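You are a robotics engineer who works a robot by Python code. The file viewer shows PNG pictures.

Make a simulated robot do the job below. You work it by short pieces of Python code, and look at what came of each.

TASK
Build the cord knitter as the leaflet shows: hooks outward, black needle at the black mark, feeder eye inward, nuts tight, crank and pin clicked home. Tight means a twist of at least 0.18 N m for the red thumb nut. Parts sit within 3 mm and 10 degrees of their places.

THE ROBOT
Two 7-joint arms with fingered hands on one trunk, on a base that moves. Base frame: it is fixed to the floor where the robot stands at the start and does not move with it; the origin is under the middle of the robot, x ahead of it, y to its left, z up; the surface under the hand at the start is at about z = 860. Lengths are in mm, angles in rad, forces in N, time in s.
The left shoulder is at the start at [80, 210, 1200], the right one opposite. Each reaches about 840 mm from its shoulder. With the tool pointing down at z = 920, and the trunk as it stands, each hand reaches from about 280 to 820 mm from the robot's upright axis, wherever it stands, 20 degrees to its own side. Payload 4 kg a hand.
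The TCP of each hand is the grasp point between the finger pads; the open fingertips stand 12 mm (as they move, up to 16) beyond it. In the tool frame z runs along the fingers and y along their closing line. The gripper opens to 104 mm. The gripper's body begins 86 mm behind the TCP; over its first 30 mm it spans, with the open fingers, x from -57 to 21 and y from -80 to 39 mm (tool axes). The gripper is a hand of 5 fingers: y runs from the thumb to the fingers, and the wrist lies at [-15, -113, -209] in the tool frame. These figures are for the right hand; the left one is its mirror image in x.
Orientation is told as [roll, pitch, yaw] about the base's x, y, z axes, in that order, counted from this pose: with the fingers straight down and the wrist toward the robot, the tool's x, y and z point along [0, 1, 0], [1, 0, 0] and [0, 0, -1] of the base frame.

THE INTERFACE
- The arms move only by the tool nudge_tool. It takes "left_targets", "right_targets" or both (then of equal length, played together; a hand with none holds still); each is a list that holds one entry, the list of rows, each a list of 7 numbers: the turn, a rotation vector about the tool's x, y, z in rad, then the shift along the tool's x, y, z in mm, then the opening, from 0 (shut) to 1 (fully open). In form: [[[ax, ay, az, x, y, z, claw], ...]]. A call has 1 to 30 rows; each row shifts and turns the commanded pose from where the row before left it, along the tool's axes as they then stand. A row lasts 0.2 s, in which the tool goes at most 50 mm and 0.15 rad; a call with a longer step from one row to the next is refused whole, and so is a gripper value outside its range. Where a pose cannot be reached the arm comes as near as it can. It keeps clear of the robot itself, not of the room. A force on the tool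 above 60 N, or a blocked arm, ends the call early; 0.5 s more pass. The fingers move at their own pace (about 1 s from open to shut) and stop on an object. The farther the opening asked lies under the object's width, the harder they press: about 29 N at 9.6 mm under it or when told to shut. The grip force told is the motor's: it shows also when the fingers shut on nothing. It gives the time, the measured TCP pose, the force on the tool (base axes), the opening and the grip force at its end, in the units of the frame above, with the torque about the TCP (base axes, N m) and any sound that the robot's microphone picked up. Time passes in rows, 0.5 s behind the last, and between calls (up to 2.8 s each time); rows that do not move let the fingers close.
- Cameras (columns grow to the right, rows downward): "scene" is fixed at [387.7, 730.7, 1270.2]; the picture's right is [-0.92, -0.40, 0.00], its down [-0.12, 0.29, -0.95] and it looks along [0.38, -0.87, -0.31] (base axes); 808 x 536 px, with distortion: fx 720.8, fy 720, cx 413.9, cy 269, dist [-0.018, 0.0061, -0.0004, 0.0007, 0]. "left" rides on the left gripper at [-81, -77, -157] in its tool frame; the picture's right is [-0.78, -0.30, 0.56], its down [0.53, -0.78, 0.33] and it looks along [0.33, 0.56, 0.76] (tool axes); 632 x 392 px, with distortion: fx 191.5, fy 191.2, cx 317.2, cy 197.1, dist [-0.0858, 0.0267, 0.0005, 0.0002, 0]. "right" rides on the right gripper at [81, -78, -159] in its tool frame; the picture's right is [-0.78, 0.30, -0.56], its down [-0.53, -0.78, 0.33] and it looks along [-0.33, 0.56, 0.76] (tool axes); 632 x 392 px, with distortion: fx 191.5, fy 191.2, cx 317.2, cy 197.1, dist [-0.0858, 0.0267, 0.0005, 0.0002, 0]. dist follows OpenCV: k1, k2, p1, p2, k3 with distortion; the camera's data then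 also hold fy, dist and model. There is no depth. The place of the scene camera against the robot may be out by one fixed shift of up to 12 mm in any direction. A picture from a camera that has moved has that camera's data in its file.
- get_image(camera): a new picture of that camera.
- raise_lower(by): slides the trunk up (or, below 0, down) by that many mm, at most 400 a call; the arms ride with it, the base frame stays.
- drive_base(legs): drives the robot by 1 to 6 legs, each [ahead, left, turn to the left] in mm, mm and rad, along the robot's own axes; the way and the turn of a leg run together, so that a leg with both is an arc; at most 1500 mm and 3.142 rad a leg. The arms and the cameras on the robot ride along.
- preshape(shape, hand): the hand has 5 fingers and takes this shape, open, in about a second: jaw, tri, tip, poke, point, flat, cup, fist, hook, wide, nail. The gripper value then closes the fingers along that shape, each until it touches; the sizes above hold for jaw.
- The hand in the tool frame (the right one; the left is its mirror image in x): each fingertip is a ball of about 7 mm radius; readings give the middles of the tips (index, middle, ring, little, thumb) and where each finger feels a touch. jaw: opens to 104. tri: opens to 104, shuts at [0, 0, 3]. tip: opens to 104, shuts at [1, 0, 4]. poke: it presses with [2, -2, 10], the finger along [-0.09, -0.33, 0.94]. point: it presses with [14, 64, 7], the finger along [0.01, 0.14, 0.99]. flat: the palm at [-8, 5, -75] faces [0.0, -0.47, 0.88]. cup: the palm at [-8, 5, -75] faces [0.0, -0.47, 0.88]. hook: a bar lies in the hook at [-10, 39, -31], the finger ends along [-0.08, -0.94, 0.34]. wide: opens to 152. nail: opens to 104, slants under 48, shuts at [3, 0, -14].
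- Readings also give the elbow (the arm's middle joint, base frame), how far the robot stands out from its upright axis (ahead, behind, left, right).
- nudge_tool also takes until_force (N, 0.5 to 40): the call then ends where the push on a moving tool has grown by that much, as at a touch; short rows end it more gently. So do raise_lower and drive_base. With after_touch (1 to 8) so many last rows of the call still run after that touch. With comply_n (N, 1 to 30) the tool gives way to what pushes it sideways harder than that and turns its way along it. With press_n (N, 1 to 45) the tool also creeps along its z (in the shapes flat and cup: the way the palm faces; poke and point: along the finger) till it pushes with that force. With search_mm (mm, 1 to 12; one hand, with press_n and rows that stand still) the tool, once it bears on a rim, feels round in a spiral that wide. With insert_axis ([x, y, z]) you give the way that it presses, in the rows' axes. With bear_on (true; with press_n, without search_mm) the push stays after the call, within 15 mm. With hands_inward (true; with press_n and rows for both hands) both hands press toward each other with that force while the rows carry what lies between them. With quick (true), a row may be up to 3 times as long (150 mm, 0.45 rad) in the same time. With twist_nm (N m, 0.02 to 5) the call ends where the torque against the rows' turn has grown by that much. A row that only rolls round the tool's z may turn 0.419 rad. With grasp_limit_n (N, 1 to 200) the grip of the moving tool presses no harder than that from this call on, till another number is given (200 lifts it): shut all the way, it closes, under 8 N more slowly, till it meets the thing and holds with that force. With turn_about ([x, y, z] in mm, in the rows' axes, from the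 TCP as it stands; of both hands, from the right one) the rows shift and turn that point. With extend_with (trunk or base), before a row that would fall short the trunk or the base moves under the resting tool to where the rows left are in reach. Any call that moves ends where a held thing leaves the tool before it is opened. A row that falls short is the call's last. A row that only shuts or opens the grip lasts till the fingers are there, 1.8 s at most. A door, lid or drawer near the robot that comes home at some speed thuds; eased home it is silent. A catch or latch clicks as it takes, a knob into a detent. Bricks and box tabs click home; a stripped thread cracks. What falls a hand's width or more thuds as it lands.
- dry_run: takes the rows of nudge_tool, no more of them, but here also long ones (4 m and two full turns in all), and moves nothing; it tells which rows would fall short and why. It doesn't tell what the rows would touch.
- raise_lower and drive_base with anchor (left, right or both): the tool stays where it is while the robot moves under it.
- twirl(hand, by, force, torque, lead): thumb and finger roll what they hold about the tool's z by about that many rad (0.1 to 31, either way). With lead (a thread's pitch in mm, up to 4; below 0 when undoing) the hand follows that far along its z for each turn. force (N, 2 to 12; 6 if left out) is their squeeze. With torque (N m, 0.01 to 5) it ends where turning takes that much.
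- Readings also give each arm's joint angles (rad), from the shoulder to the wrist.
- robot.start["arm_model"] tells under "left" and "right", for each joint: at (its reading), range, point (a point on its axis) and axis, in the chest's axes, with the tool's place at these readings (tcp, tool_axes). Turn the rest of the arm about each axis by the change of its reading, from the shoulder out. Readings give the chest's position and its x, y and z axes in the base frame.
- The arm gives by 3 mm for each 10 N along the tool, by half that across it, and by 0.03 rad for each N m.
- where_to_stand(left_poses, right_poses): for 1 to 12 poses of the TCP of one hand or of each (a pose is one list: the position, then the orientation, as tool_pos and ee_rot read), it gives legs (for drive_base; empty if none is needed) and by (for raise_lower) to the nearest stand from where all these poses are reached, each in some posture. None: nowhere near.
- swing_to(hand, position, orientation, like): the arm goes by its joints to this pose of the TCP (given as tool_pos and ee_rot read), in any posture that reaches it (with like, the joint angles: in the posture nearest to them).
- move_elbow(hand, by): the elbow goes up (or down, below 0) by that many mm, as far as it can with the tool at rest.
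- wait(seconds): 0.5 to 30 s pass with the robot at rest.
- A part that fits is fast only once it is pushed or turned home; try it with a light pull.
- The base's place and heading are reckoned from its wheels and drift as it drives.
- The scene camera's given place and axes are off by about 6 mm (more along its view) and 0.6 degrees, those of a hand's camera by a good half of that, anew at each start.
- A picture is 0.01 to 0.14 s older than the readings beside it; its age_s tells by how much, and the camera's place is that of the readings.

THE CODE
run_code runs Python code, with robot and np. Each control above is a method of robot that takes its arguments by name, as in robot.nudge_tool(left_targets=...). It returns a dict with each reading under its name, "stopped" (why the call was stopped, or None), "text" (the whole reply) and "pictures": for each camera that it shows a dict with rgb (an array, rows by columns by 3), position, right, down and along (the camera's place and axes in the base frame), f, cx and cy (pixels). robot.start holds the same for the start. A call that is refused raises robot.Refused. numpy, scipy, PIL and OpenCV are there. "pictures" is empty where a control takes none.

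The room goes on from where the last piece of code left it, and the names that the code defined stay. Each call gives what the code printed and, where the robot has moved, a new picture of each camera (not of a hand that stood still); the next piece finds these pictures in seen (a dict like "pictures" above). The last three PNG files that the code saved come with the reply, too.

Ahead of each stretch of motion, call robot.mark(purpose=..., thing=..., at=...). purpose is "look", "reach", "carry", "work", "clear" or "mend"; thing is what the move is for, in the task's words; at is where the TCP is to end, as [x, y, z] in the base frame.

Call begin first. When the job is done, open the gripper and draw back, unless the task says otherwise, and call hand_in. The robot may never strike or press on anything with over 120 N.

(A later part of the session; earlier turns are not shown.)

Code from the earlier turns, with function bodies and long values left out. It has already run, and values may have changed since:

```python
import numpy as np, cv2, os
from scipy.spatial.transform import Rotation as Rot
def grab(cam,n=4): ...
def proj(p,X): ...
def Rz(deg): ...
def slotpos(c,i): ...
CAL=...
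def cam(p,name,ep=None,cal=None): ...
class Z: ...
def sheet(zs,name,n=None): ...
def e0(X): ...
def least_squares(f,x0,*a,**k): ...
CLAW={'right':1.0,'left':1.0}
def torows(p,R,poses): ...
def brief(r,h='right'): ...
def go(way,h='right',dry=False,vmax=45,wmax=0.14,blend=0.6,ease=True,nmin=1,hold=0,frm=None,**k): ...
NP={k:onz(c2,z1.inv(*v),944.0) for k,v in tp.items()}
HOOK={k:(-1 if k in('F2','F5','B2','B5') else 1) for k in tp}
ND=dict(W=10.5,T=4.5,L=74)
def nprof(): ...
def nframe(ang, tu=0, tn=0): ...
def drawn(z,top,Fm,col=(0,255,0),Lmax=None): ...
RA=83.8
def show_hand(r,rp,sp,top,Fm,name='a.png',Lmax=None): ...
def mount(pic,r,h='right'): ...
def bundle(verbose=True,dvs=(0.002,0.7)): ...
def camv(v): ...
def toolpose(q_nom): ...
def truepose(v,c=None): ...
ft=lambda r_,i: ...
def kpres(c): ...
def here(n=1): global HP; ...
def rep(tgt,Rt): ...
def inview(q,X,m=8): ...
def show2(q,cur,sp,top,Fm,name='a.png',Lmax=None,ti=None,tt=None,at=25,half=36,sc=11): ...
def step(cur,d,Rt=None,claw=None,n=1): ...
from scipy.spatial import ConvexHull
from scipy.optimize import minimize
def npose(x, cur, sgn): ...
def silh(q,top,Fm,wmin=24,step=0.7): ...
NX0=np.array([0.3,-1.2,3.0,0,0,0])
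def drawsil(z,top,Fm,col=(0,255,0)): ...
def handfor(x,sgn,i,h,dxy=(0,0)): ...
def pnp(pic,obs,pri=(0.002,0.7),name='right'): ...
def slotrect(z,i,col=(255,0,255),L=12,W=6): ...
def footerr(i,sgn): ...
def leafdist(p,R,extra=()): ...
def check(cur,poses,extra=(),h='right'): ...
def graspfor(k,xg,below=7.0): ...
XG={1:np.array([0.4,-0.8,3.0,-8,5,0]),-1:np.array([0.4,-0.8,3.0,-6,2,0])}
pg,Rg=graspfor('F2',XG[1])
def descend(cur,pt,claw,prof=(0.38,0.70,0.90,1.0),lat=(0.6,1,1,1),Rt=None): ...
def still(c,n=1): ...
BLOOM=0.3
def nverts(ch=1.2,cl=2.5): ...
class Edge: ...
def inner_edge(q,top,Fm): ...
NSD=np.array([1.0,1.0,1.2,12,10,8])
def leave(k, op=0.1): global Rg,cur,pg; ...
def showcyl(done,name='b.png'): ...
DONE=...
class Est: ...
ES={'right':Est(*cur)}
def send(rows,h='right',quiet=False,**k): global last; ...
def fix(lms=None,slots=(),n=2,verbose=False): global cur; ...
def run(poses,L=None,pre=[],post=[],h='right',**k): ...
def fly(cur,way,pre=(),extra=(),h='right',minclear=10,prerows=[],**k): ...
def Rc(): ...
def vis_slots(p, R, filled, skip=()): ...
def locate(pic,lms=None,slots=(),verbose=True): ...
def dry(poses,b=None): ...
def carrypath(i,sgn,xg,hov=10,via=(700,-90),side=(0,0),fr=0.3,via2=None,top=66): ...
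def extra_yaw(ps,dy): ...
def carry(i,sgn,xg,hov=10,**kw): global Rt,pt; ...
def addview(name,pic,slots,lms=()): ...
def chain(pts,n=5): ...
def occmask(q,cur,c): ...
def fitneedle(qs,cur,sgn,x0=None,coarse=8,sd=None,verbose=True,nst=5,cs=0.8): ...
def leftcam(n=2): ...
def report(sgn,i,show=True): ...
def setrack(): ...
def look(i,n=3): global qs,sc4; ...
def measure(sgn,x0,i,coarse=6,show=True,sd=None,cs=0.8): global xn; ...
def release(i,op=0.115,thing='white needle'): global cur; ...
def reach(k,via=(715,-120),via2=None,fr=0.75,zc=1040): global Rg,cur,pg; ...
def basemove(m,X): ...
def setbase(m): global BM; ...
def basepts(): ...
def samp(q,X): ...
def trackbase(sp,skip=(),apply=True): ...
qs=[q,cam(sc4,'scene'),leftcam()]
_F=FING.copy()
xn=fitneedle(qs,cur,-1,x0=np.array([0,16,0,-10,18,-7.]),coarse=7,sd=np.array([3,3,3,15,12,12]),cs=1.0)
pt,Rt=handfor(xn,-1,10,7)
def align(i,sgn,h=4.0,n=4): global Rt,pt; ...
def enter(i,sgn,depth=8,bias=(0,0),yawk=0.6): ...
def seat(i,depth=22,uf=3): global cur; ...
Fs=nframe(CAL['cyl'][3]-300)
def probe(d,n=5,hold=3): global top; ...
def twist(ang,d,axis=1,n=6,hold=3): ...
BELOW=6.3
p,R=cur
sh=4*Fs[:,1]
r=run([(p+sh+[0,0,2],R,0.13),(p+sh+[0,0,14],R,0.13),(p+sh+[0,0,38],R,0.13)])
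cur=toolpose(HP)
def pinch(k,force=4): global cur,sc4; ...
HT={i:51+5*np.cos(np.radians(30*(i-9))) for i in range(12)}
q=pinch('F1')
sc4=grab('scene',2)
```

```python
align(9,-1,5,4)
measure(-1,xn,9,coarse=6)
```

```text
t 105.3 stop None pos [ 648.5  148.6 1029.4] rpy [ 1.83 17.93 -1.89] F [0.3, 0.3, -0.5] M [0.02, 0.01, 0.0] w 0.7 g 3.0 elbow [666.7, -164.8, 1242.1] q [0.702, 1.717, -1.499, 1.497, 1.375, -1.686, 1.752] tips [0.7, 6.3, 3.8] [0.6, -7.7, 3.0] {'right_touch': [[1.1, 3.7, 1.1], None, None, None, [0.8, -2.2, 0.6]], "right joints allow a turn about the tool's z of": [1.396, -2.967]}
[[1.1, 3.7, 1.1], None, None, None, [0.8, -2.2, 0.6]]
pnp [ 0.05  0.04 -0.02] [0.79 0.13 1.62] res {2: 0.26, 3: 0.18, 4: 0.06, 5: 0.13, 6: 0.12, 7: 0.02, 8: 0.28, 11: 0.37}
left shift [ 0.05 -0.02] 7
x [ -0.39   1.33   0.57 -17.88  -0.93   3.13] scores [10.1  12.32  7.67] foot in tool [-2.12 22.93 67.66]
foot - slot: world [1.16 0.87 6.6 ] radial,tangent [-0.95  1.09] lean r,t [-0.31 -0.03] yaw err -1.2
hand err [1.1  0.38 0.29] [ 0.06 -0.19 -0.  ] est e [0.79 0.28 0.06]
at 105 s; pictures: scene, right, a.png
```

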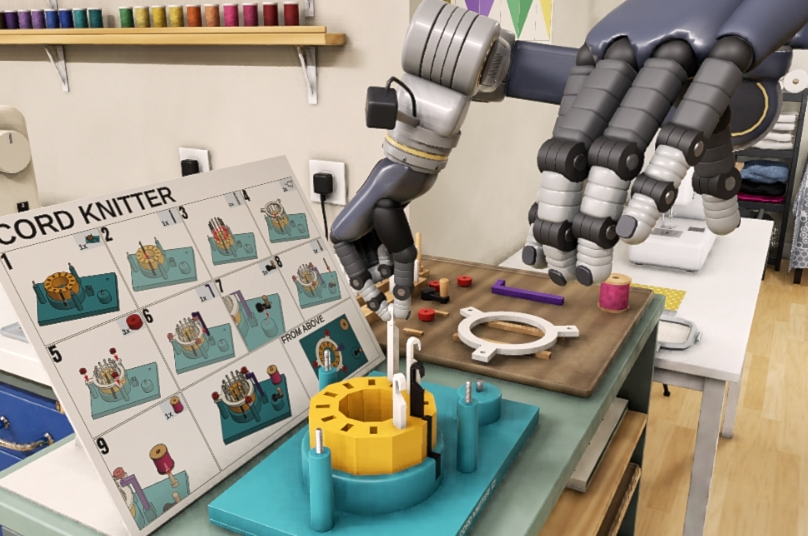

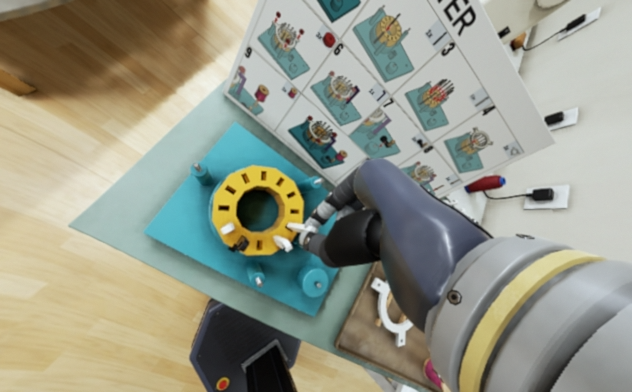

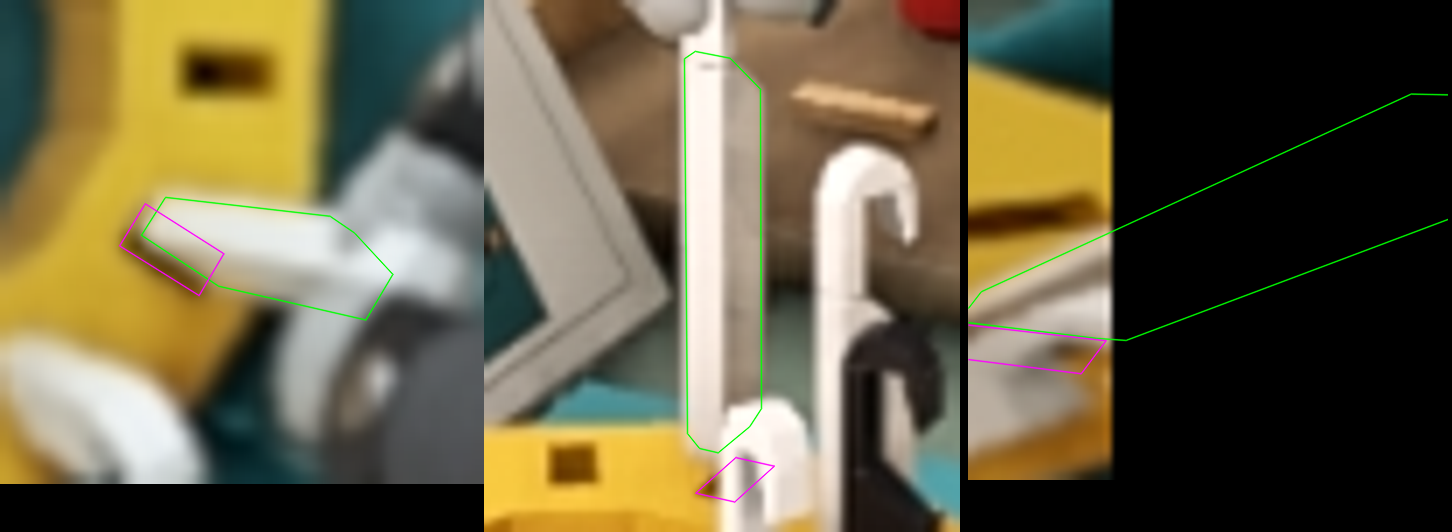

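```python
r=enter(9,-1,depth=7)
```

```text
t 106.8 stop None pos [ 647.3  147.  1018.1] rpy [ 1.83 17.93 -1.89] F [-0.9, 0.9, 0.0] M [0.0, 0.02, 0.04] w 0.8 g 3.1 elbow [669.0, -166.1, 1243.4] q [0.707, 1.71, -1.527, 1.508, 1.372, -1.66, 1.763] tips [0.7, 6.3, 3.8] [0.6, -7.7, 3.0] {'right_touch': [[1.3, 4.0, 0.1], None, None, None, [0.0, -2.3, 1.4]], "right joints allow a turn about the tool's z of": [1.396, -2.967]}
[[1.3, 4.0, 0.1], None, None, None, [0.0, -2.3, 1.4]]
pnp [-0.01  0.09  0.1 ] [ 0.72 -0.86  0.68] res {2: 0.28, 3: 0.11, 4: 0.1, 5: 0.13, 6: 0.16, 7: 0.03, 8: 0.21, 11: 0.76}
left shift [0.11 0.01] 7
moved [ -0.32  -0.45 -12.58] foot if rigid [ 0.77  0.25 -5.98]
at 107 s; pictures: scene, right, a.png
```

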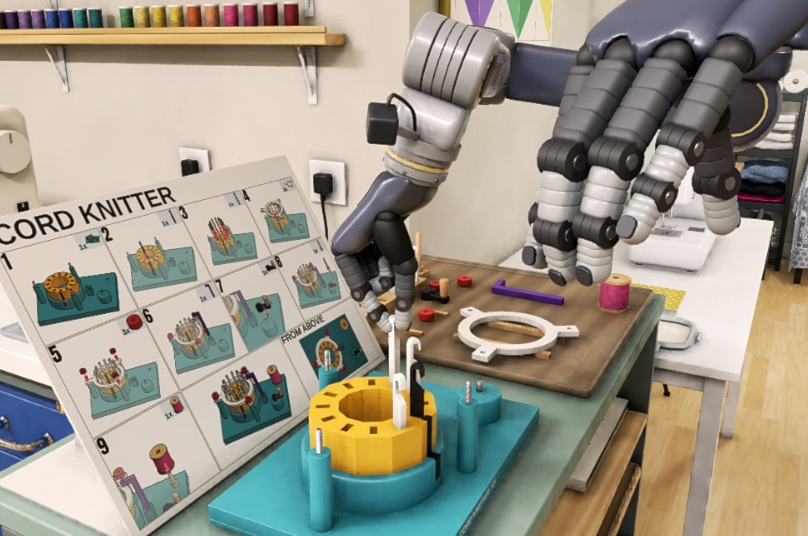

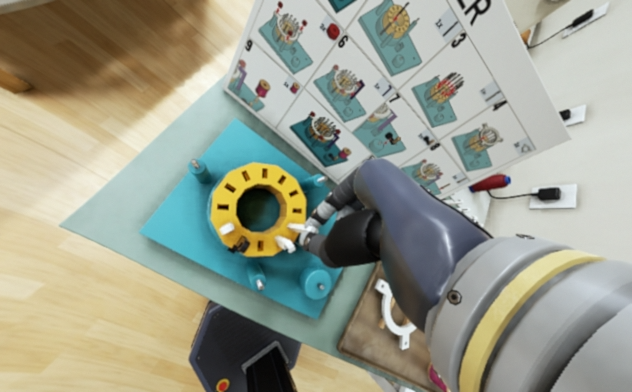

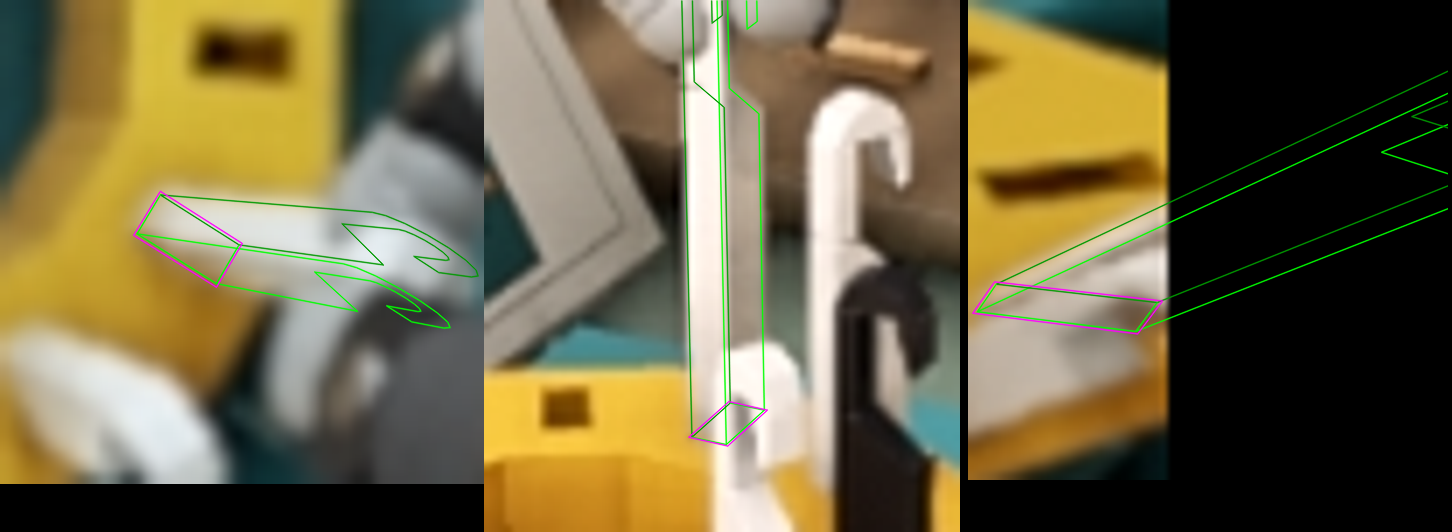

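```python
def release(i,op=0.11,thing='white needle'):
    global cur
    p,R=cur[0],Rc(); Fs=nframe(CAL['cyl'][3]-30*i); g=p+R@[0.4,-0.3,3.4]; sh=Fs[:,1]*((slotpos(CAL['cyl'],i)-g)@Fs[:,1]); print('shift',sh)
    robot.mark(purpose='clear',thing=thing,at=(p+sh+[0,0,30]).tolist())
    r=run([(p+0.6*sh,R,op),(p+sh+[0,0,1],R,op)],L=3); t=r.get('right_touch'); print(t)
    here(1); cur=toolpose(HP)
    if t and any(a is not None for a in t): raise RuntimeError('still touching')
    DONE.append(i)
def reach(k,via=(715,-120),via2=None,fr=0.75,zc=1040):
    global cur,pg,Rg
    p,R=ES['right'].base(100); pg,Rg=graspfor(k,XG[-HOOK[k]],BELOW)
    robot.mark(purpose='reach',thing='white needle',at=pg.tolist())
    rv=Rot.from_matrix(R.T@Rg).as_rotvec(); Rf=lambda f:R@Rot.from_rotvec(f*rv).as_matrix()
    pre=[(p+[0,0,9],R,CLAW['right'])]; way=[(np.array([p[0],p[1],max(p[2]+25,zc)]),R,0.12)]
    if via2: way+=[(np.array([via2[0],via2[1],zc+5]),Rf(via2[2]),0.14)]
    way+=[(np.array([via[0],via[1],1035]),Rf(fr),0.16),(pg+[0,-4,48],Rg,0.16),(pg+[0,0,23],Rg,0.16)]
    r=fly(cur,way,pre=pre,blend=0.5,wmax=0.148)
    fix(); print('hover err',cur[0]-pg,np.degrees(Rot.from_matrix(cur[1]@Rg.T).as_rotvec()),'est e',ES['right'].e)
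def showcyl(done,name='b.png'):
    s=grab('scene',2); trackbase(s); z=Z(cam(s,'scene'),CAL['cyl'][:3]+[0,0,27],(68,58),6)
    for i in done: z.dot(slotpos(CAL['cyl'],i)+[0,0,HT[i]],(255,0,0))
    sheet([z],name)
XG[-1]=np.array([0.0,0.8,2.3,-14,1,0])
r=seat(9,17)
if not r['stopped']:
    release(9); reach('F3'); showcyl(DONE); q=pinch('F3')
```

```text
t 107.9 stop None pos [ 647.6  148.2 1007. ] rpy [ 1.83 17.93 -1.89] F [0.2, 0.1, -0.5] M [0.04, 0.0, 0.01] w 0.8 g 2.6 elbow [672.0, -169.2, 1234.3] q [0.709, 1.688, -1.541, 1.517, 1.351, -1.646, 1.773] tips [0.7, 6.3, 3.8] [0.6, -7.7, 3.0] {'right_touch': [[1.1, 3.5, 1.0], None, None, None, [-0.7, -2.0, 1.7]], "right joints allow a turn about the tool's z of": [1.396, -2.967]}
[[1.1, 3.5, 1.0], None, None, None, [-0.7, -2.0, 1.7]]
eye over slot [-0.58 -1.02 54.46]
shift [ 2.94 -0.21  0.  ]
t 108.8 stop None pos [ 649.5  147.  1007.4] rpy [ 1.83 17.93 -1.89] F [0.0, 0.2, 0.2] M [-0.03, 0.0, -0.01] w 9.0 g 0.0 elbow [669.0, -168.6, 1232.9] q [0.712, 1.688, -1.539, 1.513, 1.351, -1.644, 1.765] tips [1.5, 10.5, 4.2] [0.3, -12.6, 3.1] {"right joints allow a turn about the tool's z of": [1.396, -2.967]}
None
15 rows; leaflet clearance 69; every row is in reach
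t 112.5 stop None pos [ 827.4 -266.6  964. ] rpy [-0.8  14.15 83.88] F [-0.8, -0.1, 1.1] M [0.03, 0.02, 0.0] w 17.1 g 0.0 elbow [559.1, -447.8, 1142.2] q [1.765, 1.4, -1.328, 1.218, 1.679, -1.545, -1.103] tips [0.9, 14.9, 4.1] [0.1, -16.3, 3.3] {"right joints allow a turn about the tool's z of": [2.269, -1.745]}
hover err [ 0.78  0.63 22.25] [-0.09  0.28  0.2 ] est e [ 0.42  0.32 -0.37]
base [-0.09 -2.59  0.55] change [-0.07 -0.08 -0.  ] {'front': 0.24, 'left': 0.18, 'rightedge': 0.14, 's2': 0.1, 's3': 0.09, 's4': 0.1, 's5': 0.12, 's6': 0.13, 's7': 0.05, 's8': 0.1, 'stud1': 0.09}
err [ 0.18 -0.57  1.14]
t 115.0 stop None pos [ 825.  -267.8  941.8] rpy [-0.92 14.09 83.82] F [-0.1, -0.1, 0.6] M [0.02, -0.01, 0.0] w 0.0 g 4.2 elbow [556.0, -444.1, 1129.3] q [1.773, 1.354, -1.347, 1.223, 1.644, -1.513, -1.117] tips [1.6, 8.5, 4.0] [0.3, -8.5, 3.2] {'right_touch': [[1.8, 3.9, 4.9], None, None, None, [1.0, -1.5, 1.9]], "right joints allow a turn about the tool's z of": [2.269, -1.92]}
[[1.8, 3.9, 4.9], None, None, None, [1.0, -1.5, 1.9]]
err [-0.79  0.26 -0.2 ]
at 115 s; pictures: scene, right, b.png
```

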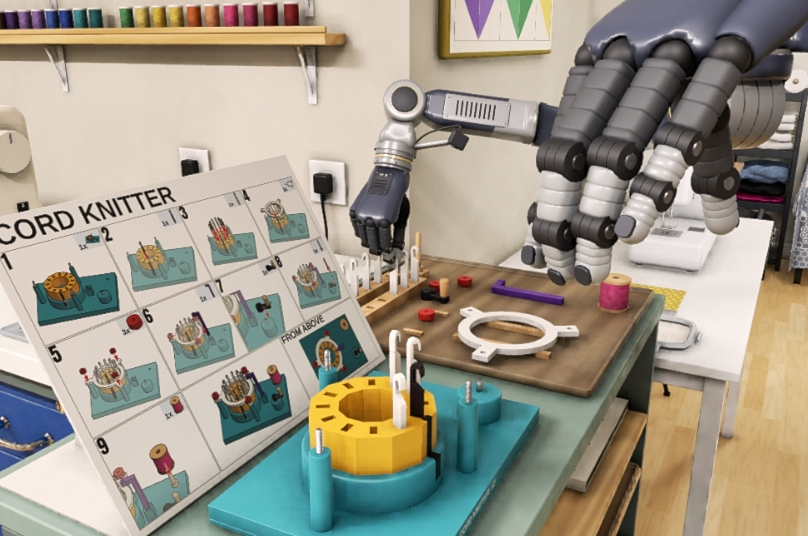

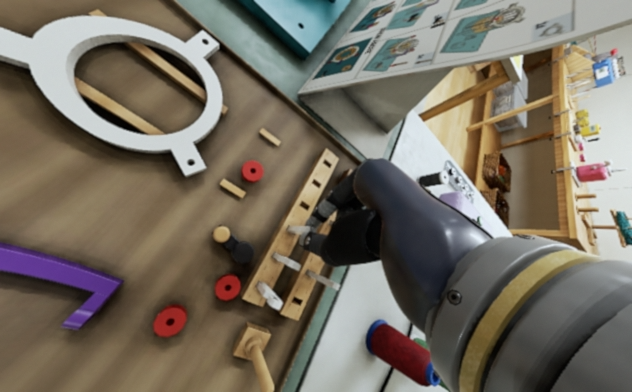

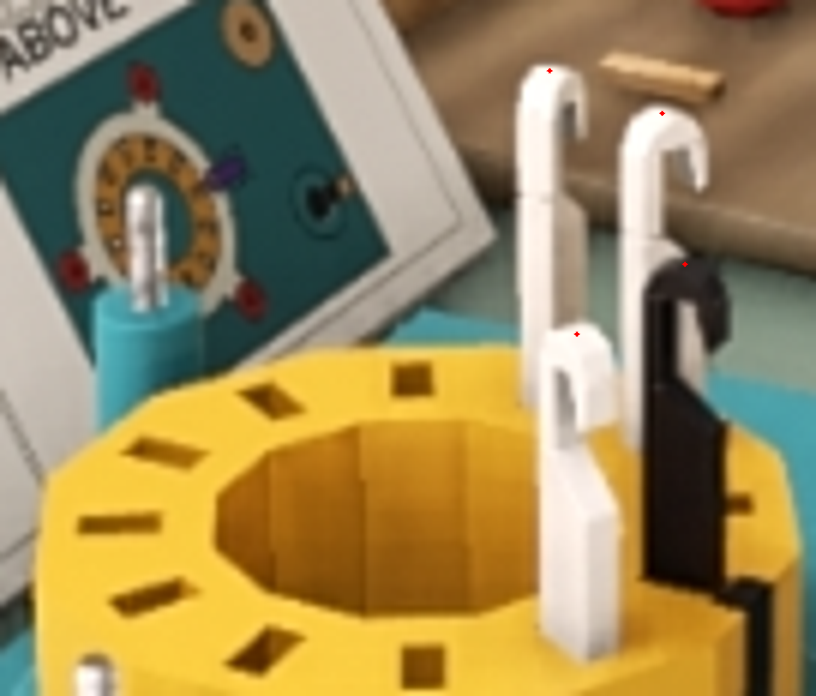

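```python
carry(8,-1,XG[-1],side=(-10,0),via=(712,-95),fr=0.45,via2=(682,100,0.95),top=27,hov=9)
measure(-1,XG[-1],8,coarse=(10,9),cs=1.0)
```

```text
15 rows; leaflet clearance 70; every row is in reach
t 118.5 stop None pos [ 670.6  149.1 1036. ] rpy [-1.26 14.09 25.61] F [-0.1, 0.7, 0.0] M [0.03, 0.01, 0.0] w 0.0 g 3.1 elbow [675.0, -183.4, 1237.4] q [0.756, 1.703, -1.466, 1.496, 1.309, -1.562, 1.208] tips [1.2, 8.2, 5.2] [0.3, -8.5, 3.2] {'right_touch': [[1.4, 4.1, 1.5], None, None, None, [1.2, -2.5, 2.1]], "right joints allow a turn about the tool's z of": [1.571, -2.269]}
[[1.4, 4.1, 1.5], None, None, None, [1.2, -2.5, 2.1]]
pnp [-0.07 -0.05 -0.09] [-0.52 -0.07 -0.19] res {'pinhole': 0.04, 2: 0.19, 3: 0.04, 4: 0.21, 5: 0.12, 6: 0.12, 7: 0.29, 11: 0.18}
left shift [-0.69 -0.01] 7
x [ -1.12   1.04   0.1  -11.21   0.47   2.73] scores [ 8.97 11.2   6.53] foot in tool [-0.87 14.75 69.25]
foot - slot: world [-1.56 -5.35 12.7 ] radial,tangent [ 4.13 -3.73] lean r,t [ 1.05 -3.01] yaw err -2.6
hand err [ 0.05 -1.93  1.49] [-0.32  0.09  0.03] est e [ 0.06 -0.98  0.73]
at 118 s; pictures: scene, right, a.png
```

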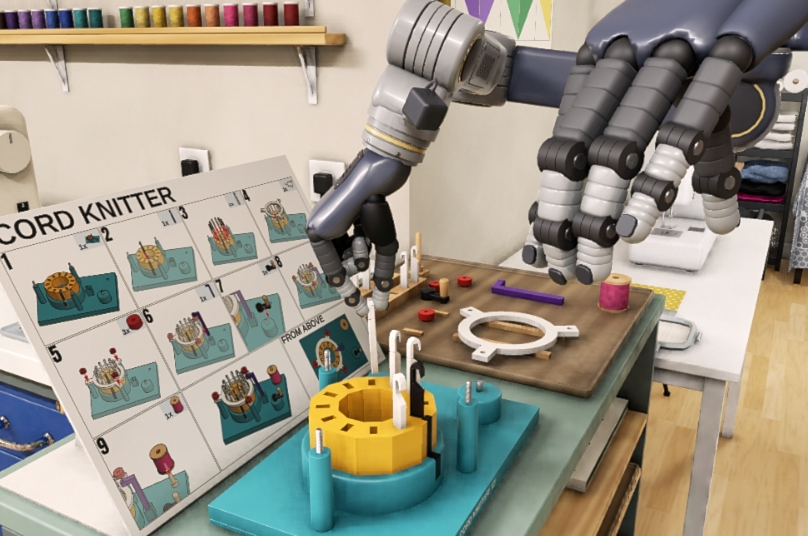

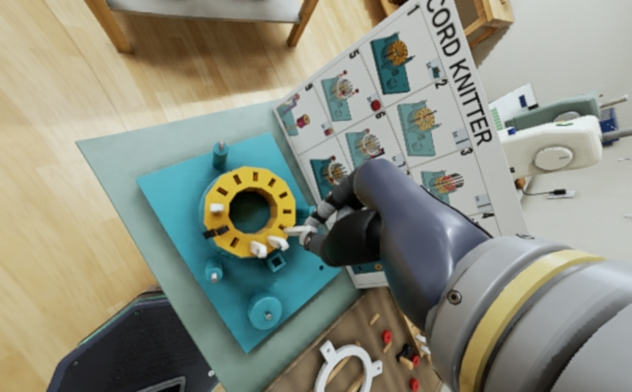

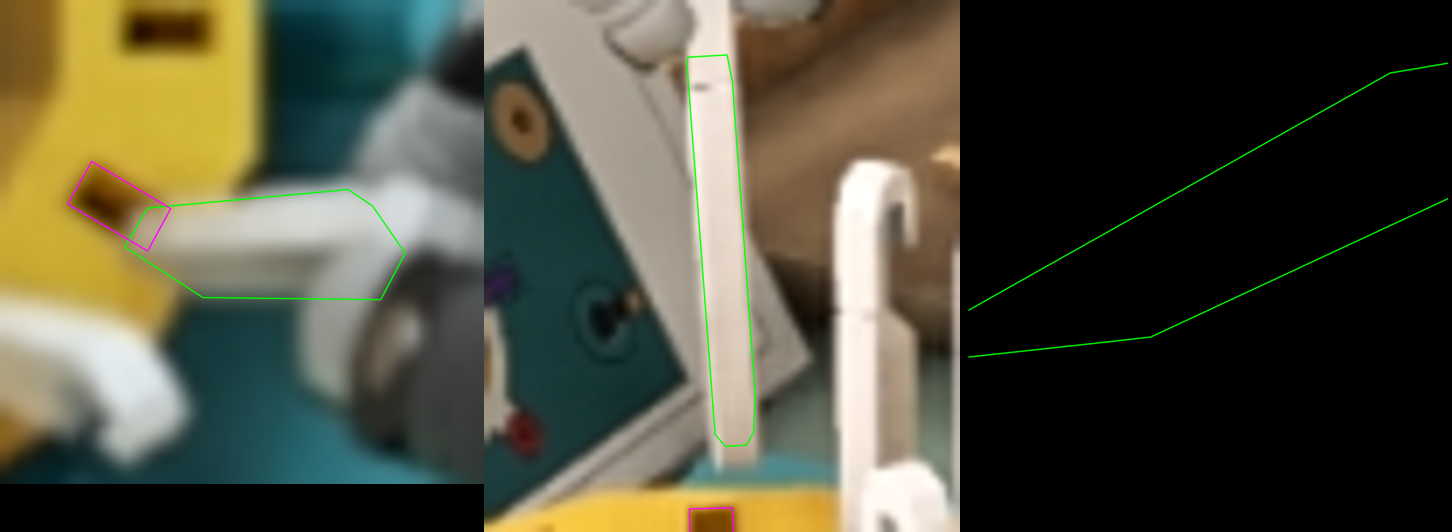

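```python
def silh(q,top,Fm,wmin=24,step=0.7):
    Vv=nverts(); uv=proj(q,top+Vv@Fm.T); hv=ConvexHull(uv).vertices; P=[];N=[];Wd=[]
    for a,b in zip(hv,np.roll(hv,-1)):
        e=uv[b]-uv[a]; l=np.linalg.norm(e)
        if l<1e-3: continue
        n=max(int(l/step),1); t=(np.arange(n)+0.5)/n; w=Vv[a,2]+t*(Vv[b,2]-Vv[a,2]); k=w>wmin
        P.append((uv[a]+t[:,None]*e)[k]); N.append(np.tile([e[1]/l,-e[0]/l],(k.sum(),1))); Wd.append(np.where(w[k]>ND['L']-2.4,3.0,1.0)*l/n)
    return np.vstack(P),np.vstack(N),np.concatenate(Wd)
def fitneedle(qs,cur,sgn,x0=None,coarse=8,sd=None,verbose=True,nst=4,cs=0.8):
    x0=NX0.copy() if x0 is None else x0.copy(); sd=NSD if sd is None else sd
    top,Fm=npose(x0,cur,sgn); c0=top+45*Fm[:,2]; qs=[q for q in qs if inview(q,top+60*Fm[:,2],10)]
    Es=[Edge(q,c0,half=80) for q in qs]; Ms=[occmask(q,cur,c0) for q in qs]
    def vis(m,P):
        u=np.round(P).astype(int); ok=(u[:,0]>0)&(u[:,1]>0)&(u[:,0]<m.shape[1]-1)&(u[:,1]<m.shape[0]-1); u[~ok]=0
        return ok&(m[u[:,1],u[:,0]]==0)
    def sc(x,det=False):
        top,Fm=npose(x,cur,sgn); o=[]
        for E,m in zip(Es,Ms):
            P,N,w=silh(E.q,top,Fm,22); g=np.where(vis(m,P),np.sqrt(E.g(P+BLOOM*N,N)+4),6.0); v=(g*w).sum()/w.sum()
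            P,N=inner_edge(E.q,top,Fm); v+=0.25*np.sqrt(np.linalg.norm(((E.at(P-0.5*N)-E.at(P+0.5*N))*vis(m,P)[:,None]).mean(0))+4)
            o.append(v)
        return o if det else -40*sum(o)+0.5*(((x-x0)/sd)**2).sum()*4
    c=[]; cx,cy=(coarse,coarse) if np.isscalar(coarse) else coarse
    for a in np.arange(-cx,cx+0.1,cs):
        for b in np.arange(-cy,cy+0.1,cs):
            x=x0.copy(); x[3]+=a; x[4]+=b; c.append((sc(x),x))
    c.sort(key=lambda t:t[0]); st=[]
    for f0,x in c:
        if all(np.abs(x[3:5]-y[3:5]).max()>1.5 for y in st): st.append(x)
        if len(st)>=nst: break
    def opt(x,a=1.0): return minimize(sc,x,method='Nelder-Mead',options=dict(initial_simplex=np.vstack([x,x+a*np.array([[.8,0,0,0,-.65,0],[0,.8,0,.65,0,0],[0,0,-1.2,0,0,0],[0,0,0,.5,0,0],[0,0,0,0,.5,0],[0,0,0,0,0,-5]])]),xatol=0.03,fatol=0.03,maxfev=400))
    best=min([opt(x) for x in st],key=lambda s:s.fun)
    d=cur[1].T@npose(best.x,cur,sgn)[1][:,2]
    best=min([best]+[opt(best.x+np.r_[s*d,0,0,0],0.7) for s in(-3,-1.5,1.5,3)],key=lambda s:s.fun); best=min([best,opt(best.x,-1.2)],key=lambda s:s.fun)
    x=best.x; top,Fm=npose(x,cur,sgn); foot=top+ND['L']*Fm[:,2]
    if verbose: print('x',x,'scores',np.round(sc(x,True),2),'foot in tool',cur[1].T@(foot-cur[0]))
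    return x
def report(sgn,i,show=True):
    top,Fm=npose(xn,cur,sgn); foot=top+ND['L']*Fm[:,2]
    Fs=nframe(CAL['cyl'][3]-30*i); e=foot-slotpos(CAL['cyl'],i); print('foot - slot: world',e,'radial,tangent',Fs[:,:2].T@e,'lean r,t',Fs[:,:2].T@Fm[:,2]*57.3,'yaw err %.1f'%np.degrees(np.arcsin(Fm[:,0]@Fs[:,1])))
    if show: sheet([slotrect(drawsil(Z(k,top+54*Fm[:,2],(w,h),s,1.0),top,Fm),i) for k,w,h,s in zip(qs,(22,26,24),(22,38,30),(10,7,8)) if inview(k,top+60*Fm[:,2],5)],'a.png')
xn=fitneedle(qs,cur,-1,x0=np.r_[XG[-1][:3],xn[3:]],coarse=3,sd=np.array([1.5,2,2.5,15,12,10])); report(-1,8)
```

```text
x [ -0.88   1.52   2.06 -11.11  -0.01   2.07] scores [ 8.88 10.78] foot in tool [-1.13 15.11 71.24]
foot - slot: world [-1.55 -5.68 10.69] radial,tangent [ 4.44 -3.87] lean r,t [ 1.46 -3.11] yaw err -1.9
at 118 s; pictures: a.png
```

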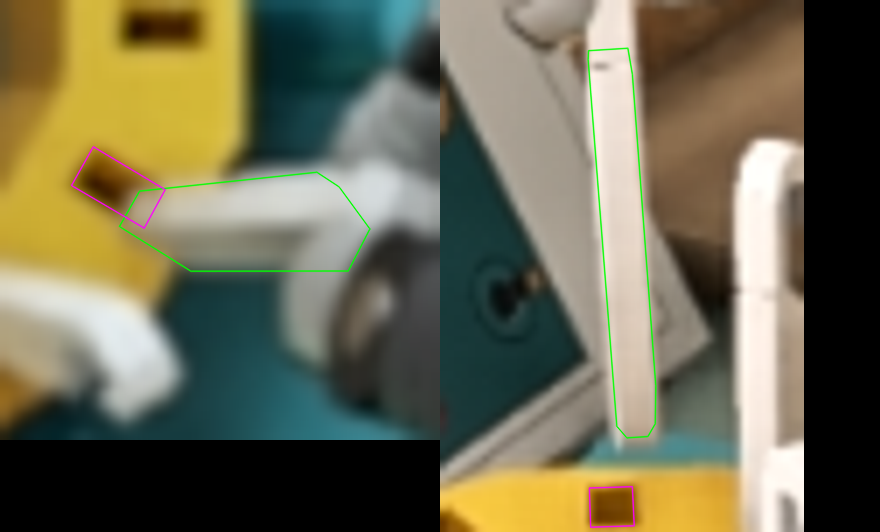

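```python
align(8,-1,5,3)
measure(-1,xn,8,coarse=4)
```

```text
t 119.3 stop None pos [ 669.1  152.4 1030.1] rpy [ 0.11 11.23 27.85] F [0.2, 0.3, 0.7] M [0.01, 0.0, 0.0] w 0.0 g 3.4 elbow [674.6, -190.6, 1232.7] q [0.784, 1.682, -1.471, 1.553, 1.258, -1.511, 1.22] tips [1.2, 8.2, 5.2] [0.3, -8.5, 3.2] {'right_touch': [[0.8, 3.8, 2.6], None, None, None, [1.2, -2.2, 2.3]], "right joints allow a turn about the tool's z of": [1.745, -2.443]}
[[0.8, 3.8, 2.6], None, None, None, [1.2, -2.2, 2.3]]
pnp [ 0.01 -0.03 -0.06] [ 0.09  0.08 -0.16] res {'pinhole': 0.04, 2: 0.11, 3: 0.08, 4: 0.14, 5: 0.09, 6: 0.13, 7: 0.26, 11: 0.21}
left shift [ 0.05 -0.09] 7
x [ -0.08   1.85   3.82 -11.47  -2.12  -5.85] scores [ 8.91 11.02] foot in tool [-1.96 15.97 72.86]
foot - slot: world [ 0.45 -0.11  2.87] radial,tangent [0.29 0.36] lean r,t [1.22 0.22] yaw err 8.0
hand err [-0.03  0.43 -0.36] [-0.05  0.29 -0.09] est e [ 0.    0.24 -0.18]
at 119 s; pictures: scene, right, a.png
```

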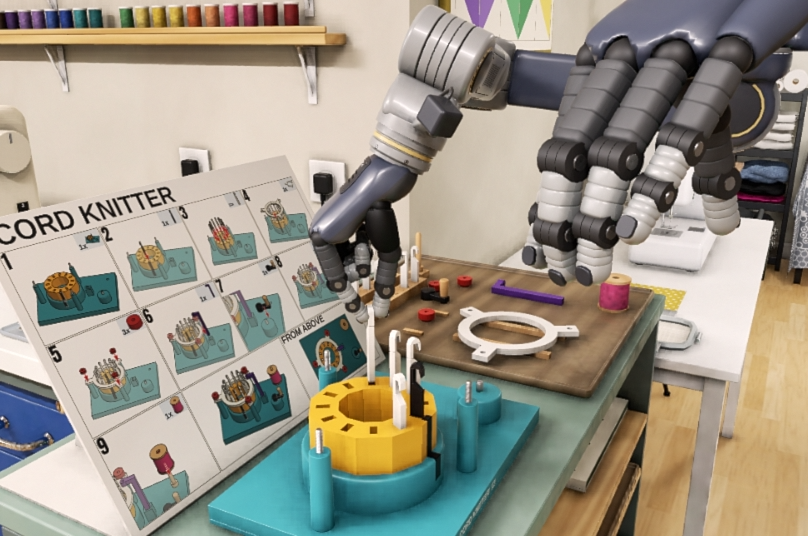

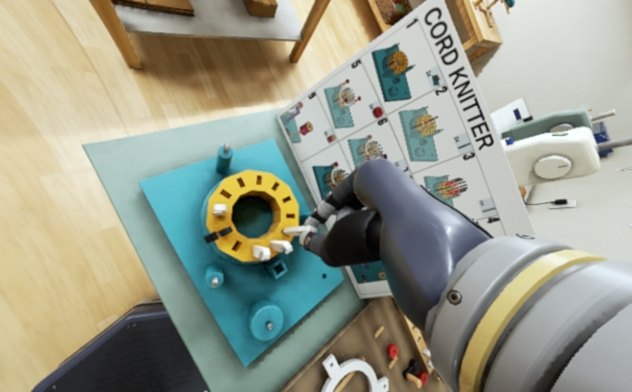

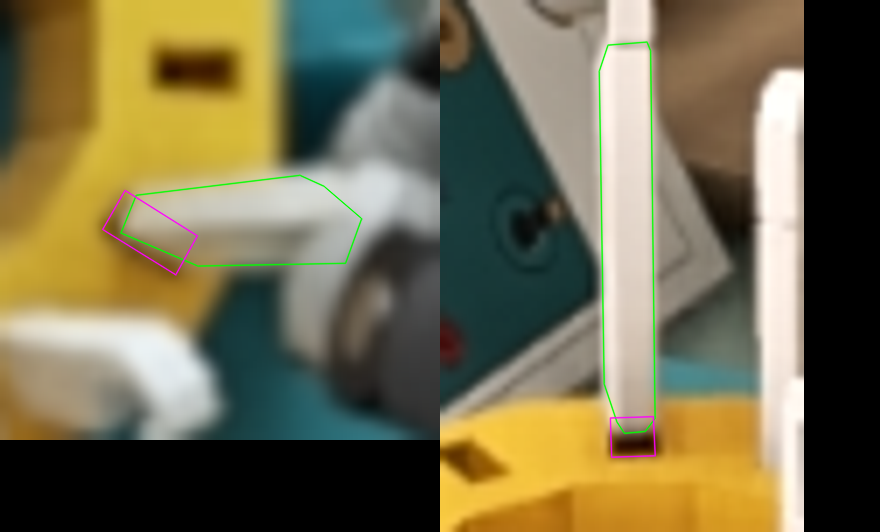

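```python
def enter(i,sgn,depth=7,bias=(0,0),yawk=0.85):
    e=footerr(i,sgn); Fs=nframe(CAL['cyl'][3]-30*i); e=e+Fs[:,:2]@np.array(bias,float); p,R=cur[0],Rc(); h=e[2]; prev=cur
    top,Fm=npose(xn,cur,sgn); ye=np.degrees(np.arcsin(Fm[:,0]@Fs[:,1])); ye=0 if abs(ye)<1.5 else ye*yawk; foot=top+ND['L']*Fm[:,2]
    zs=[0.2*(h-2),0.6*(h-2),h-2,h+0.3,h+3.5,h+depth]; ls=[0.5,0.9,1,1,1,1]
    if np.hypot(e[0],e[1])<1.5 and abs(ye)<4: zs=zs[1:]; ls=ls[1:]
    r=run([(foot+Rz(-ye*l)@(p-foot)+[-e[0]*l,-e[1]*l,-z],Rz(-ye*l)@R,CLAW['right']) for z,l in zip(zs,ls)],L=max(h,2)+np.hypot(e[0],e[1])/2+3*abs(ye),until_force=2.5); print(r.get('right_touch'))
    look(i,2); print('moved',cur[0]-prev[0],'foot if rigid',footerr(i,sgn))
    eye=cur[0]+cur[1]@xn[:3]; s=slotpos(CAL['cyl'],i); d=s-eye
    Fm=nframe(CAL['cyl'][3]-30*i,*np.degrees(np.arctan(Fs[:,:2].T@d/-d[2]))); top=eye-6.5*Fm[:,2]
    sheet([slotrect(drawn(Z(k,top+46*Fm[:,2],(w,hh),sc,1.0),top,Fm,Lmax=np.linalg.norm(d)+6.5),i) for k,w,hh,sc in zip(qs,(22,26,24),(22,38,30),(10,7,8)) if inview(k,s,5)],'a.png')
    return r
r=enter(8,-1)
```

```text
t 121.3 stop stopped in row 6 (right hand): the force on the tool changed by as much as was asked; the commanded pose now lies on the row's line, as far along as the tool got pos [ 667.7  154.2 1022.4] rpy [ 0.34 11.   21.31] F [-0.2, 0.4, 0.5] M [-0.03, -0.01, -0.01] w 0.0 g 2.7 elbow [671.7, -183.3, 1231.3] q [0.759, 1.689, -1.499, 1.552, 1.244, -1.539, 1.354] tips [2.6, 7.2, 4.2] [0.7, -5.5, 3.0] {'right_touch': [[1.5, 4.6, 2.8], None, None, None, [0.9, -1.1, 0.7]], "right joints allow a turn about the tool's z of": [1.571, -2.443], 'stopped in row 6 (right hand)': "the force on the tool changed by as much as was asked; the commanded pose now lies on the row's line, as far along as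 the tool got"}
[[1.5, 4.6, 2.8], None, None, None, [0.9, -1.1, 0.7]]
pnp [-0.11  0.02 -0.04] [-0.08 -0.9   0.34] res {'pinhole': 0.07, 2: 0.26, 3: 0.07, 4: 0.08, 5: 0.35, 6: 0.14, 7: 0.26, 11: 0.11}
left shift [ 0.12 -0.11] 7
moved [-1.01  0.8  -7.16] foot if rigid [-0.38  0.53 -4.29]
at 121 s; pictures: scene, right, a.png
```

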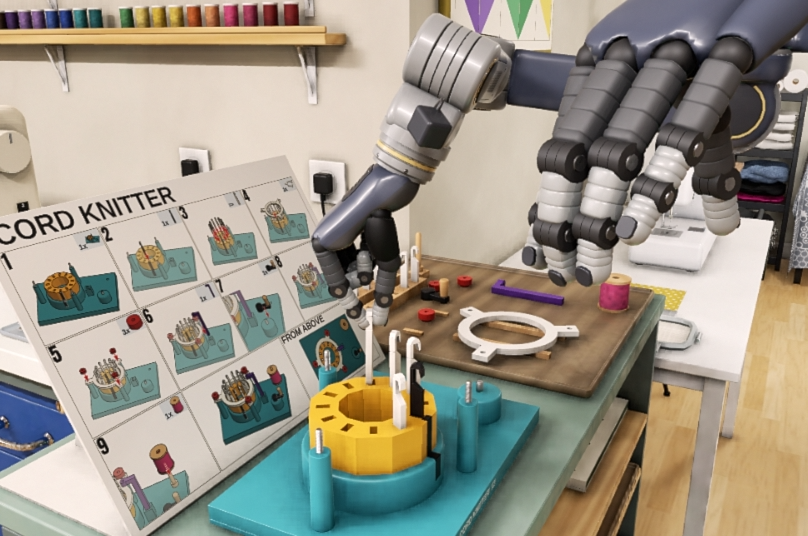

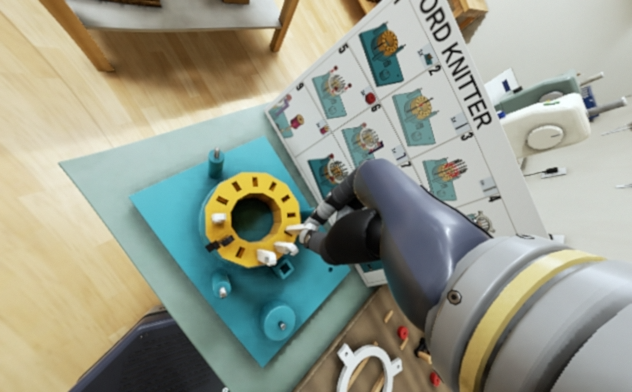

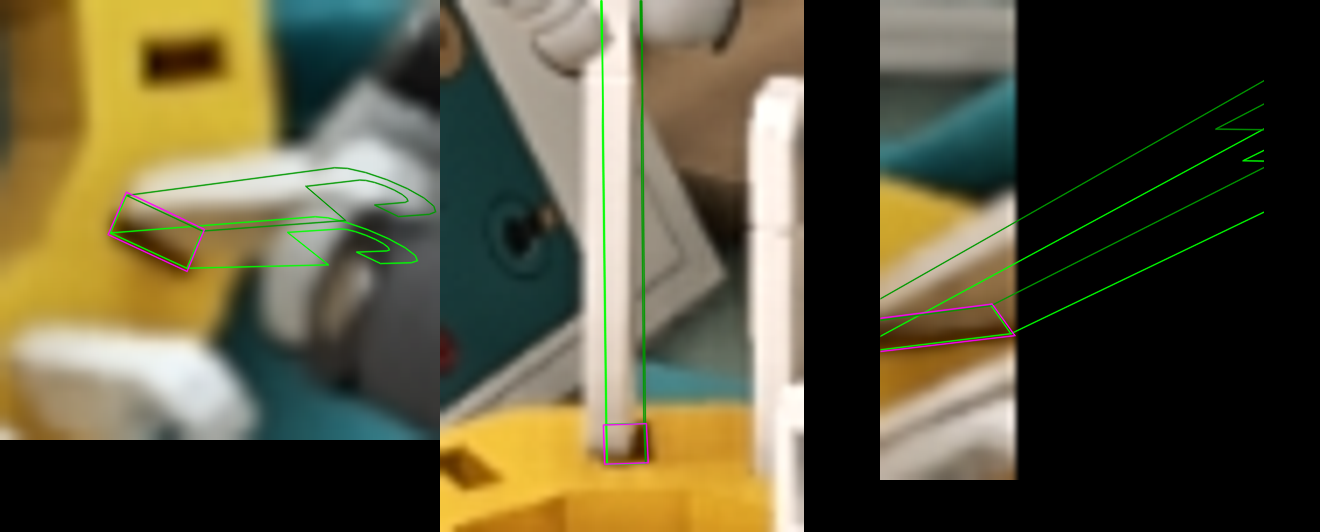

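```python
look(8,4)
xn=fitneedle(qs,cur,-1,x0=np.array([0,2.5,-0.3,-12,-2,-8.]),coarse=3,sd=np.array([1.5,2,1.5,15,12,10])); report(-1,8)
sheet([Z(qs[1],slotpos(CAL['cyl'],8)+[0,0,40],(30,55),10)],'b.png')
```

```text
pnp [-0.11  0.02 -0.04] [-0.08 -0.89  0.34] res {'pinhole': 0.07, 2: 0.26, 3: 0.07, 4: 0.09, 5: 0.35, 6: 0.13, 7: 0.27, 11: 0.11}
left shift [ 0.12 -0.1 ] 7
x [  0.54   2.62  -2.33 -11.83  -2.55  -2.94] scores [ 9.37 11.87] foot in tool [-2.2  17.15 66.61]
foot - slot: world [1.93 1.14 1.62] radial,tangent [-0.19  2.23] lean r,t [2.03 0.57] yaw err -1.4
at 121 s; pictures: a.png, b.png
```

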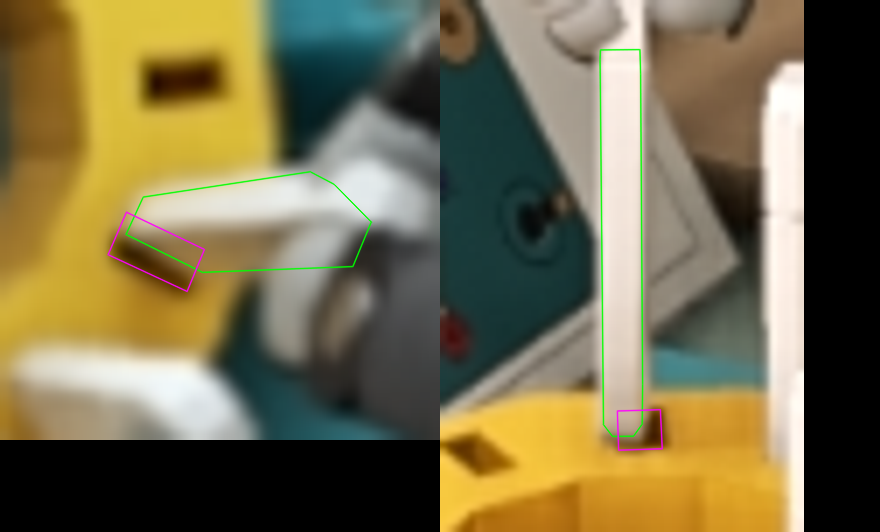

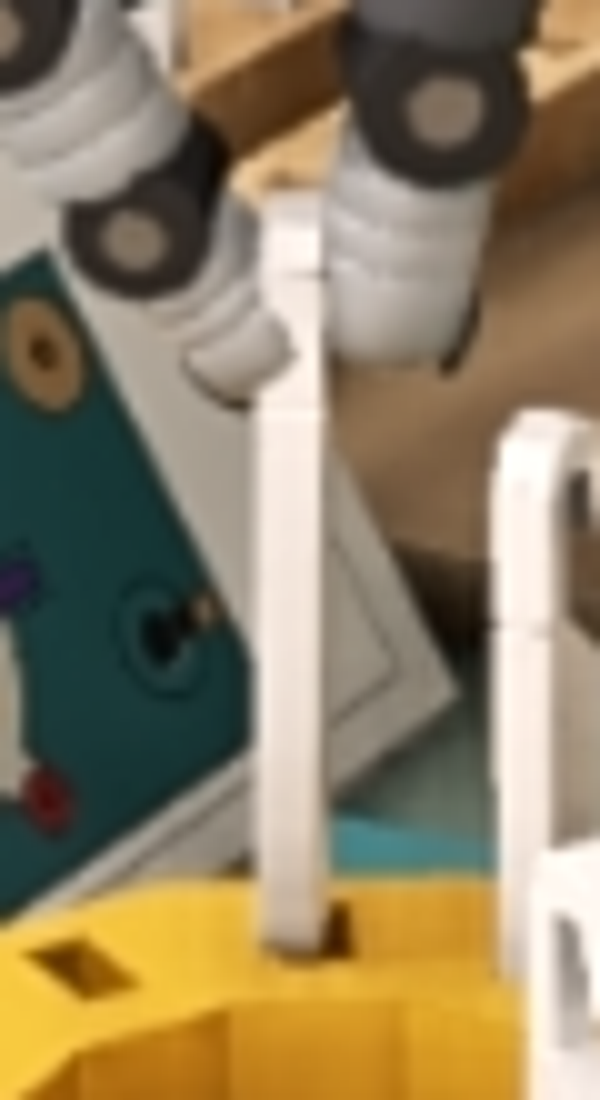

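```python
def nudge(i,sgn,h=2.0,n=2,bias=(0,0)):
    global pt,Rt
    Fs=nframe(CAL['cyl'][3]-30*i); d=np.array([0,0,h])-footerr(i,sgn)-Fs[:,:2]@np.array(bias,float); p,R=cur[0],Rc(); pt,Rt=p+d,R
    prof=[(0.4,1.0),(1,1)] if d[2]>0 else [(0.6,0.5),(1,1)]
    if np.linalg.norm(d)>3.5: prof=[(0.45,0.35),(0.85,0.75),(1,1)]
    r=run([(p+[d[0]*a,d[1]*a,d[2]*b],R,CLAW['right']) for a,b in prof],L=0.5*np.linalg.norm(d)); print(r.get('right_touch'))
ES['right']=Est(*cur); ES['right'].L=0
robot.mark(purpose='mend',thing='white needle on the rim of its slot',at=(cur[0]-[0,0,15]).tolist())
nudge(8,-1,2.6)
measure(-1,xn,8,coarse=2.4,sd=np.array([1.0,1.5,1.5,10,10,6]))
```

```text
t 121.8 stop None pos [ 667.   152.2 1021.7] rpy [ 0.34 11.   21.31] F [-0.1, -0.3, -0.2] M [-0.01, 0.02, 0.02] w 0.0 g 3.3 elbow [673.1, -186.3, 1231.1] q [0.763, 1.689, -1.497, 1.562, 1.244, -1.543, 1.36] tips [2.6, 7.2, 4.2] [0.7, -5.5, 3.0] {'right_touch': [[1.5, 5.4, 1.5], None, None, None, [1.7, -1.5, 0.2]], "right joints allow a turn about the tool's z of": [1.571, -2.618]}
[[1.5, 5.4, 1.5], None, None, None, [1.7, -1.5, 0.2]]
pnp [-0.02 -0.05 -0.09] [-0.21 -0.15 -0.36] res {2: 0.26, 3: 0.04, 4: 0.21, 5: 0.17, 6: 0.03, 7: 0.26, 11: 0.25}
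left shift [ 0.19 -0.08] 7
x [  0.6    2.34  -1.88 -11.99  -2.46  -3.35] scores [ 8.95 13.29] foot in tool [-1.97 17.06 67.02]
foot - slot: world [-0.29 -0.34  1.34] radial,tangent [ 0.18 -0.41] lean r,t [1.93 0.84] yaw err -1.0
hand err [-0.18 -0.51 -0.87] [ 0.02 -0.1   0.02] est e [ 0.   -0.18 -0.49]
at 122 s; pictures: scene, a.png
```

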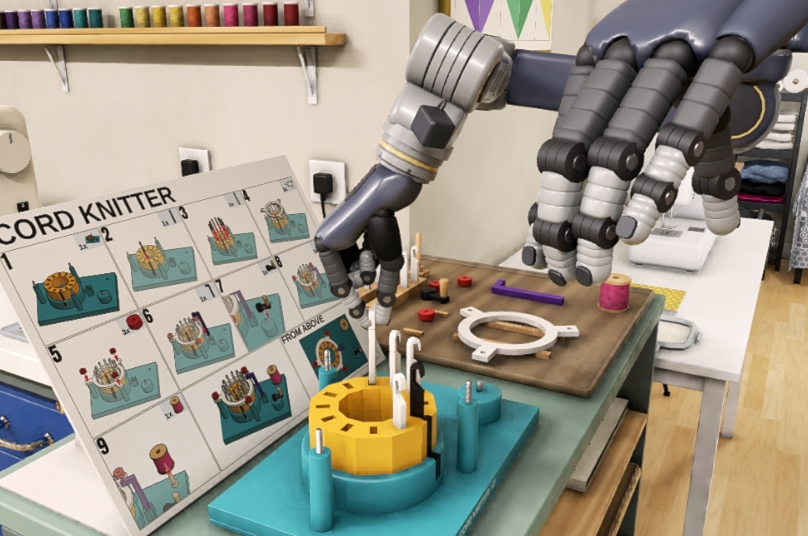

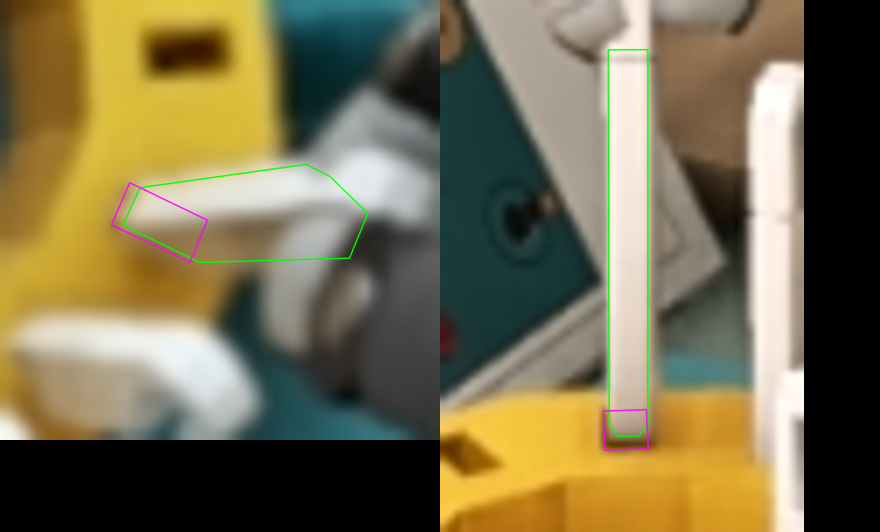

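```python
def showin(i):
    Fs=nframe(CAL['cyl'][3]-30*i); eye=cur[0]+cur[1]@xn[:3]; s=slotpos(CAL['cyl'],i); d=s-eye
    Fm=nframe(CAL['cyl'][3]-30*i,*np.degrees(np.arctan(Fs[:,:2].T@d/-d[2]))); top=eye-6.5*Fm[:,2]
    sheet([slotrect(drawn(Z(k,top+46*Fm[:,2],(w,hh),sc,1.0),top,Fm,Lmax=np.linalg.norm(d)+6.5),i) for k,w,hh,sc in zip(qs,(22,26,24),(22,38,30),(10,7,8)) if inview(k,s,5)],'a.png')
def dip(i,sgn,depth=6.5):
    e=footerr(i,sgn); p,R=cur[0],Rc(); h=e[2]; prev=cur
    zs=[max(h-1.6,0),h+0.2,h+2.8,h+depth]
    r=run([(p+[-e[0],-e[1],-z],R,CLAW['right']) for z in zs],L=h,until_force=2.0); print(r.get('right_touch'))
    look(i,2); print('moved',cur[0]-prev[0],'foot if rigid',footerr(i,sgn)); showin(i); return r
r=dip(8,-1)
```

```text
t 123.1 stop None pos [ 668.3  151.6 1015.1] rpy [ 0.34 10.94 21.31] F [0.1, 0.4, 0.5] M [-0.03, -0.01, 0.04] w 0.0 g 2.9 elbow [673.8, -185.8, 1224.6] q [0.764, 1.674, -1.51, 1.566, 1.229, -1.532, 1.365] tips [1.0, 7.0, 3.4] [0.4, -6.3, 2.7] {'right_touch': [[0.2, 5.0, 2.1], None, None, None, [0.8, 0.2, 1.7]], "right joints allow a turn about the tool's z of": [1.571, -2.618]}
[[0.2, 5.0, 2.1], None, None, None, [0.8, 0.2, 1.7]]
pnp [-0.09 -0.02 -0.06] [-0.48 -0.65  0.19] res {'pinhole': 0.06, 2: 0.12, 3: 0.06, 4: 0.13, 5: 0.08, 6: 0.03, 7: 0.27, 11: 0.15}
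left shift [ 0.14 -0.08] 7
moved [ 0.76  0.2  -7.87] foot if rigid [ 0.36 -0.25 -6.53]
at 123 s; pictures: scene, right, a.png
```

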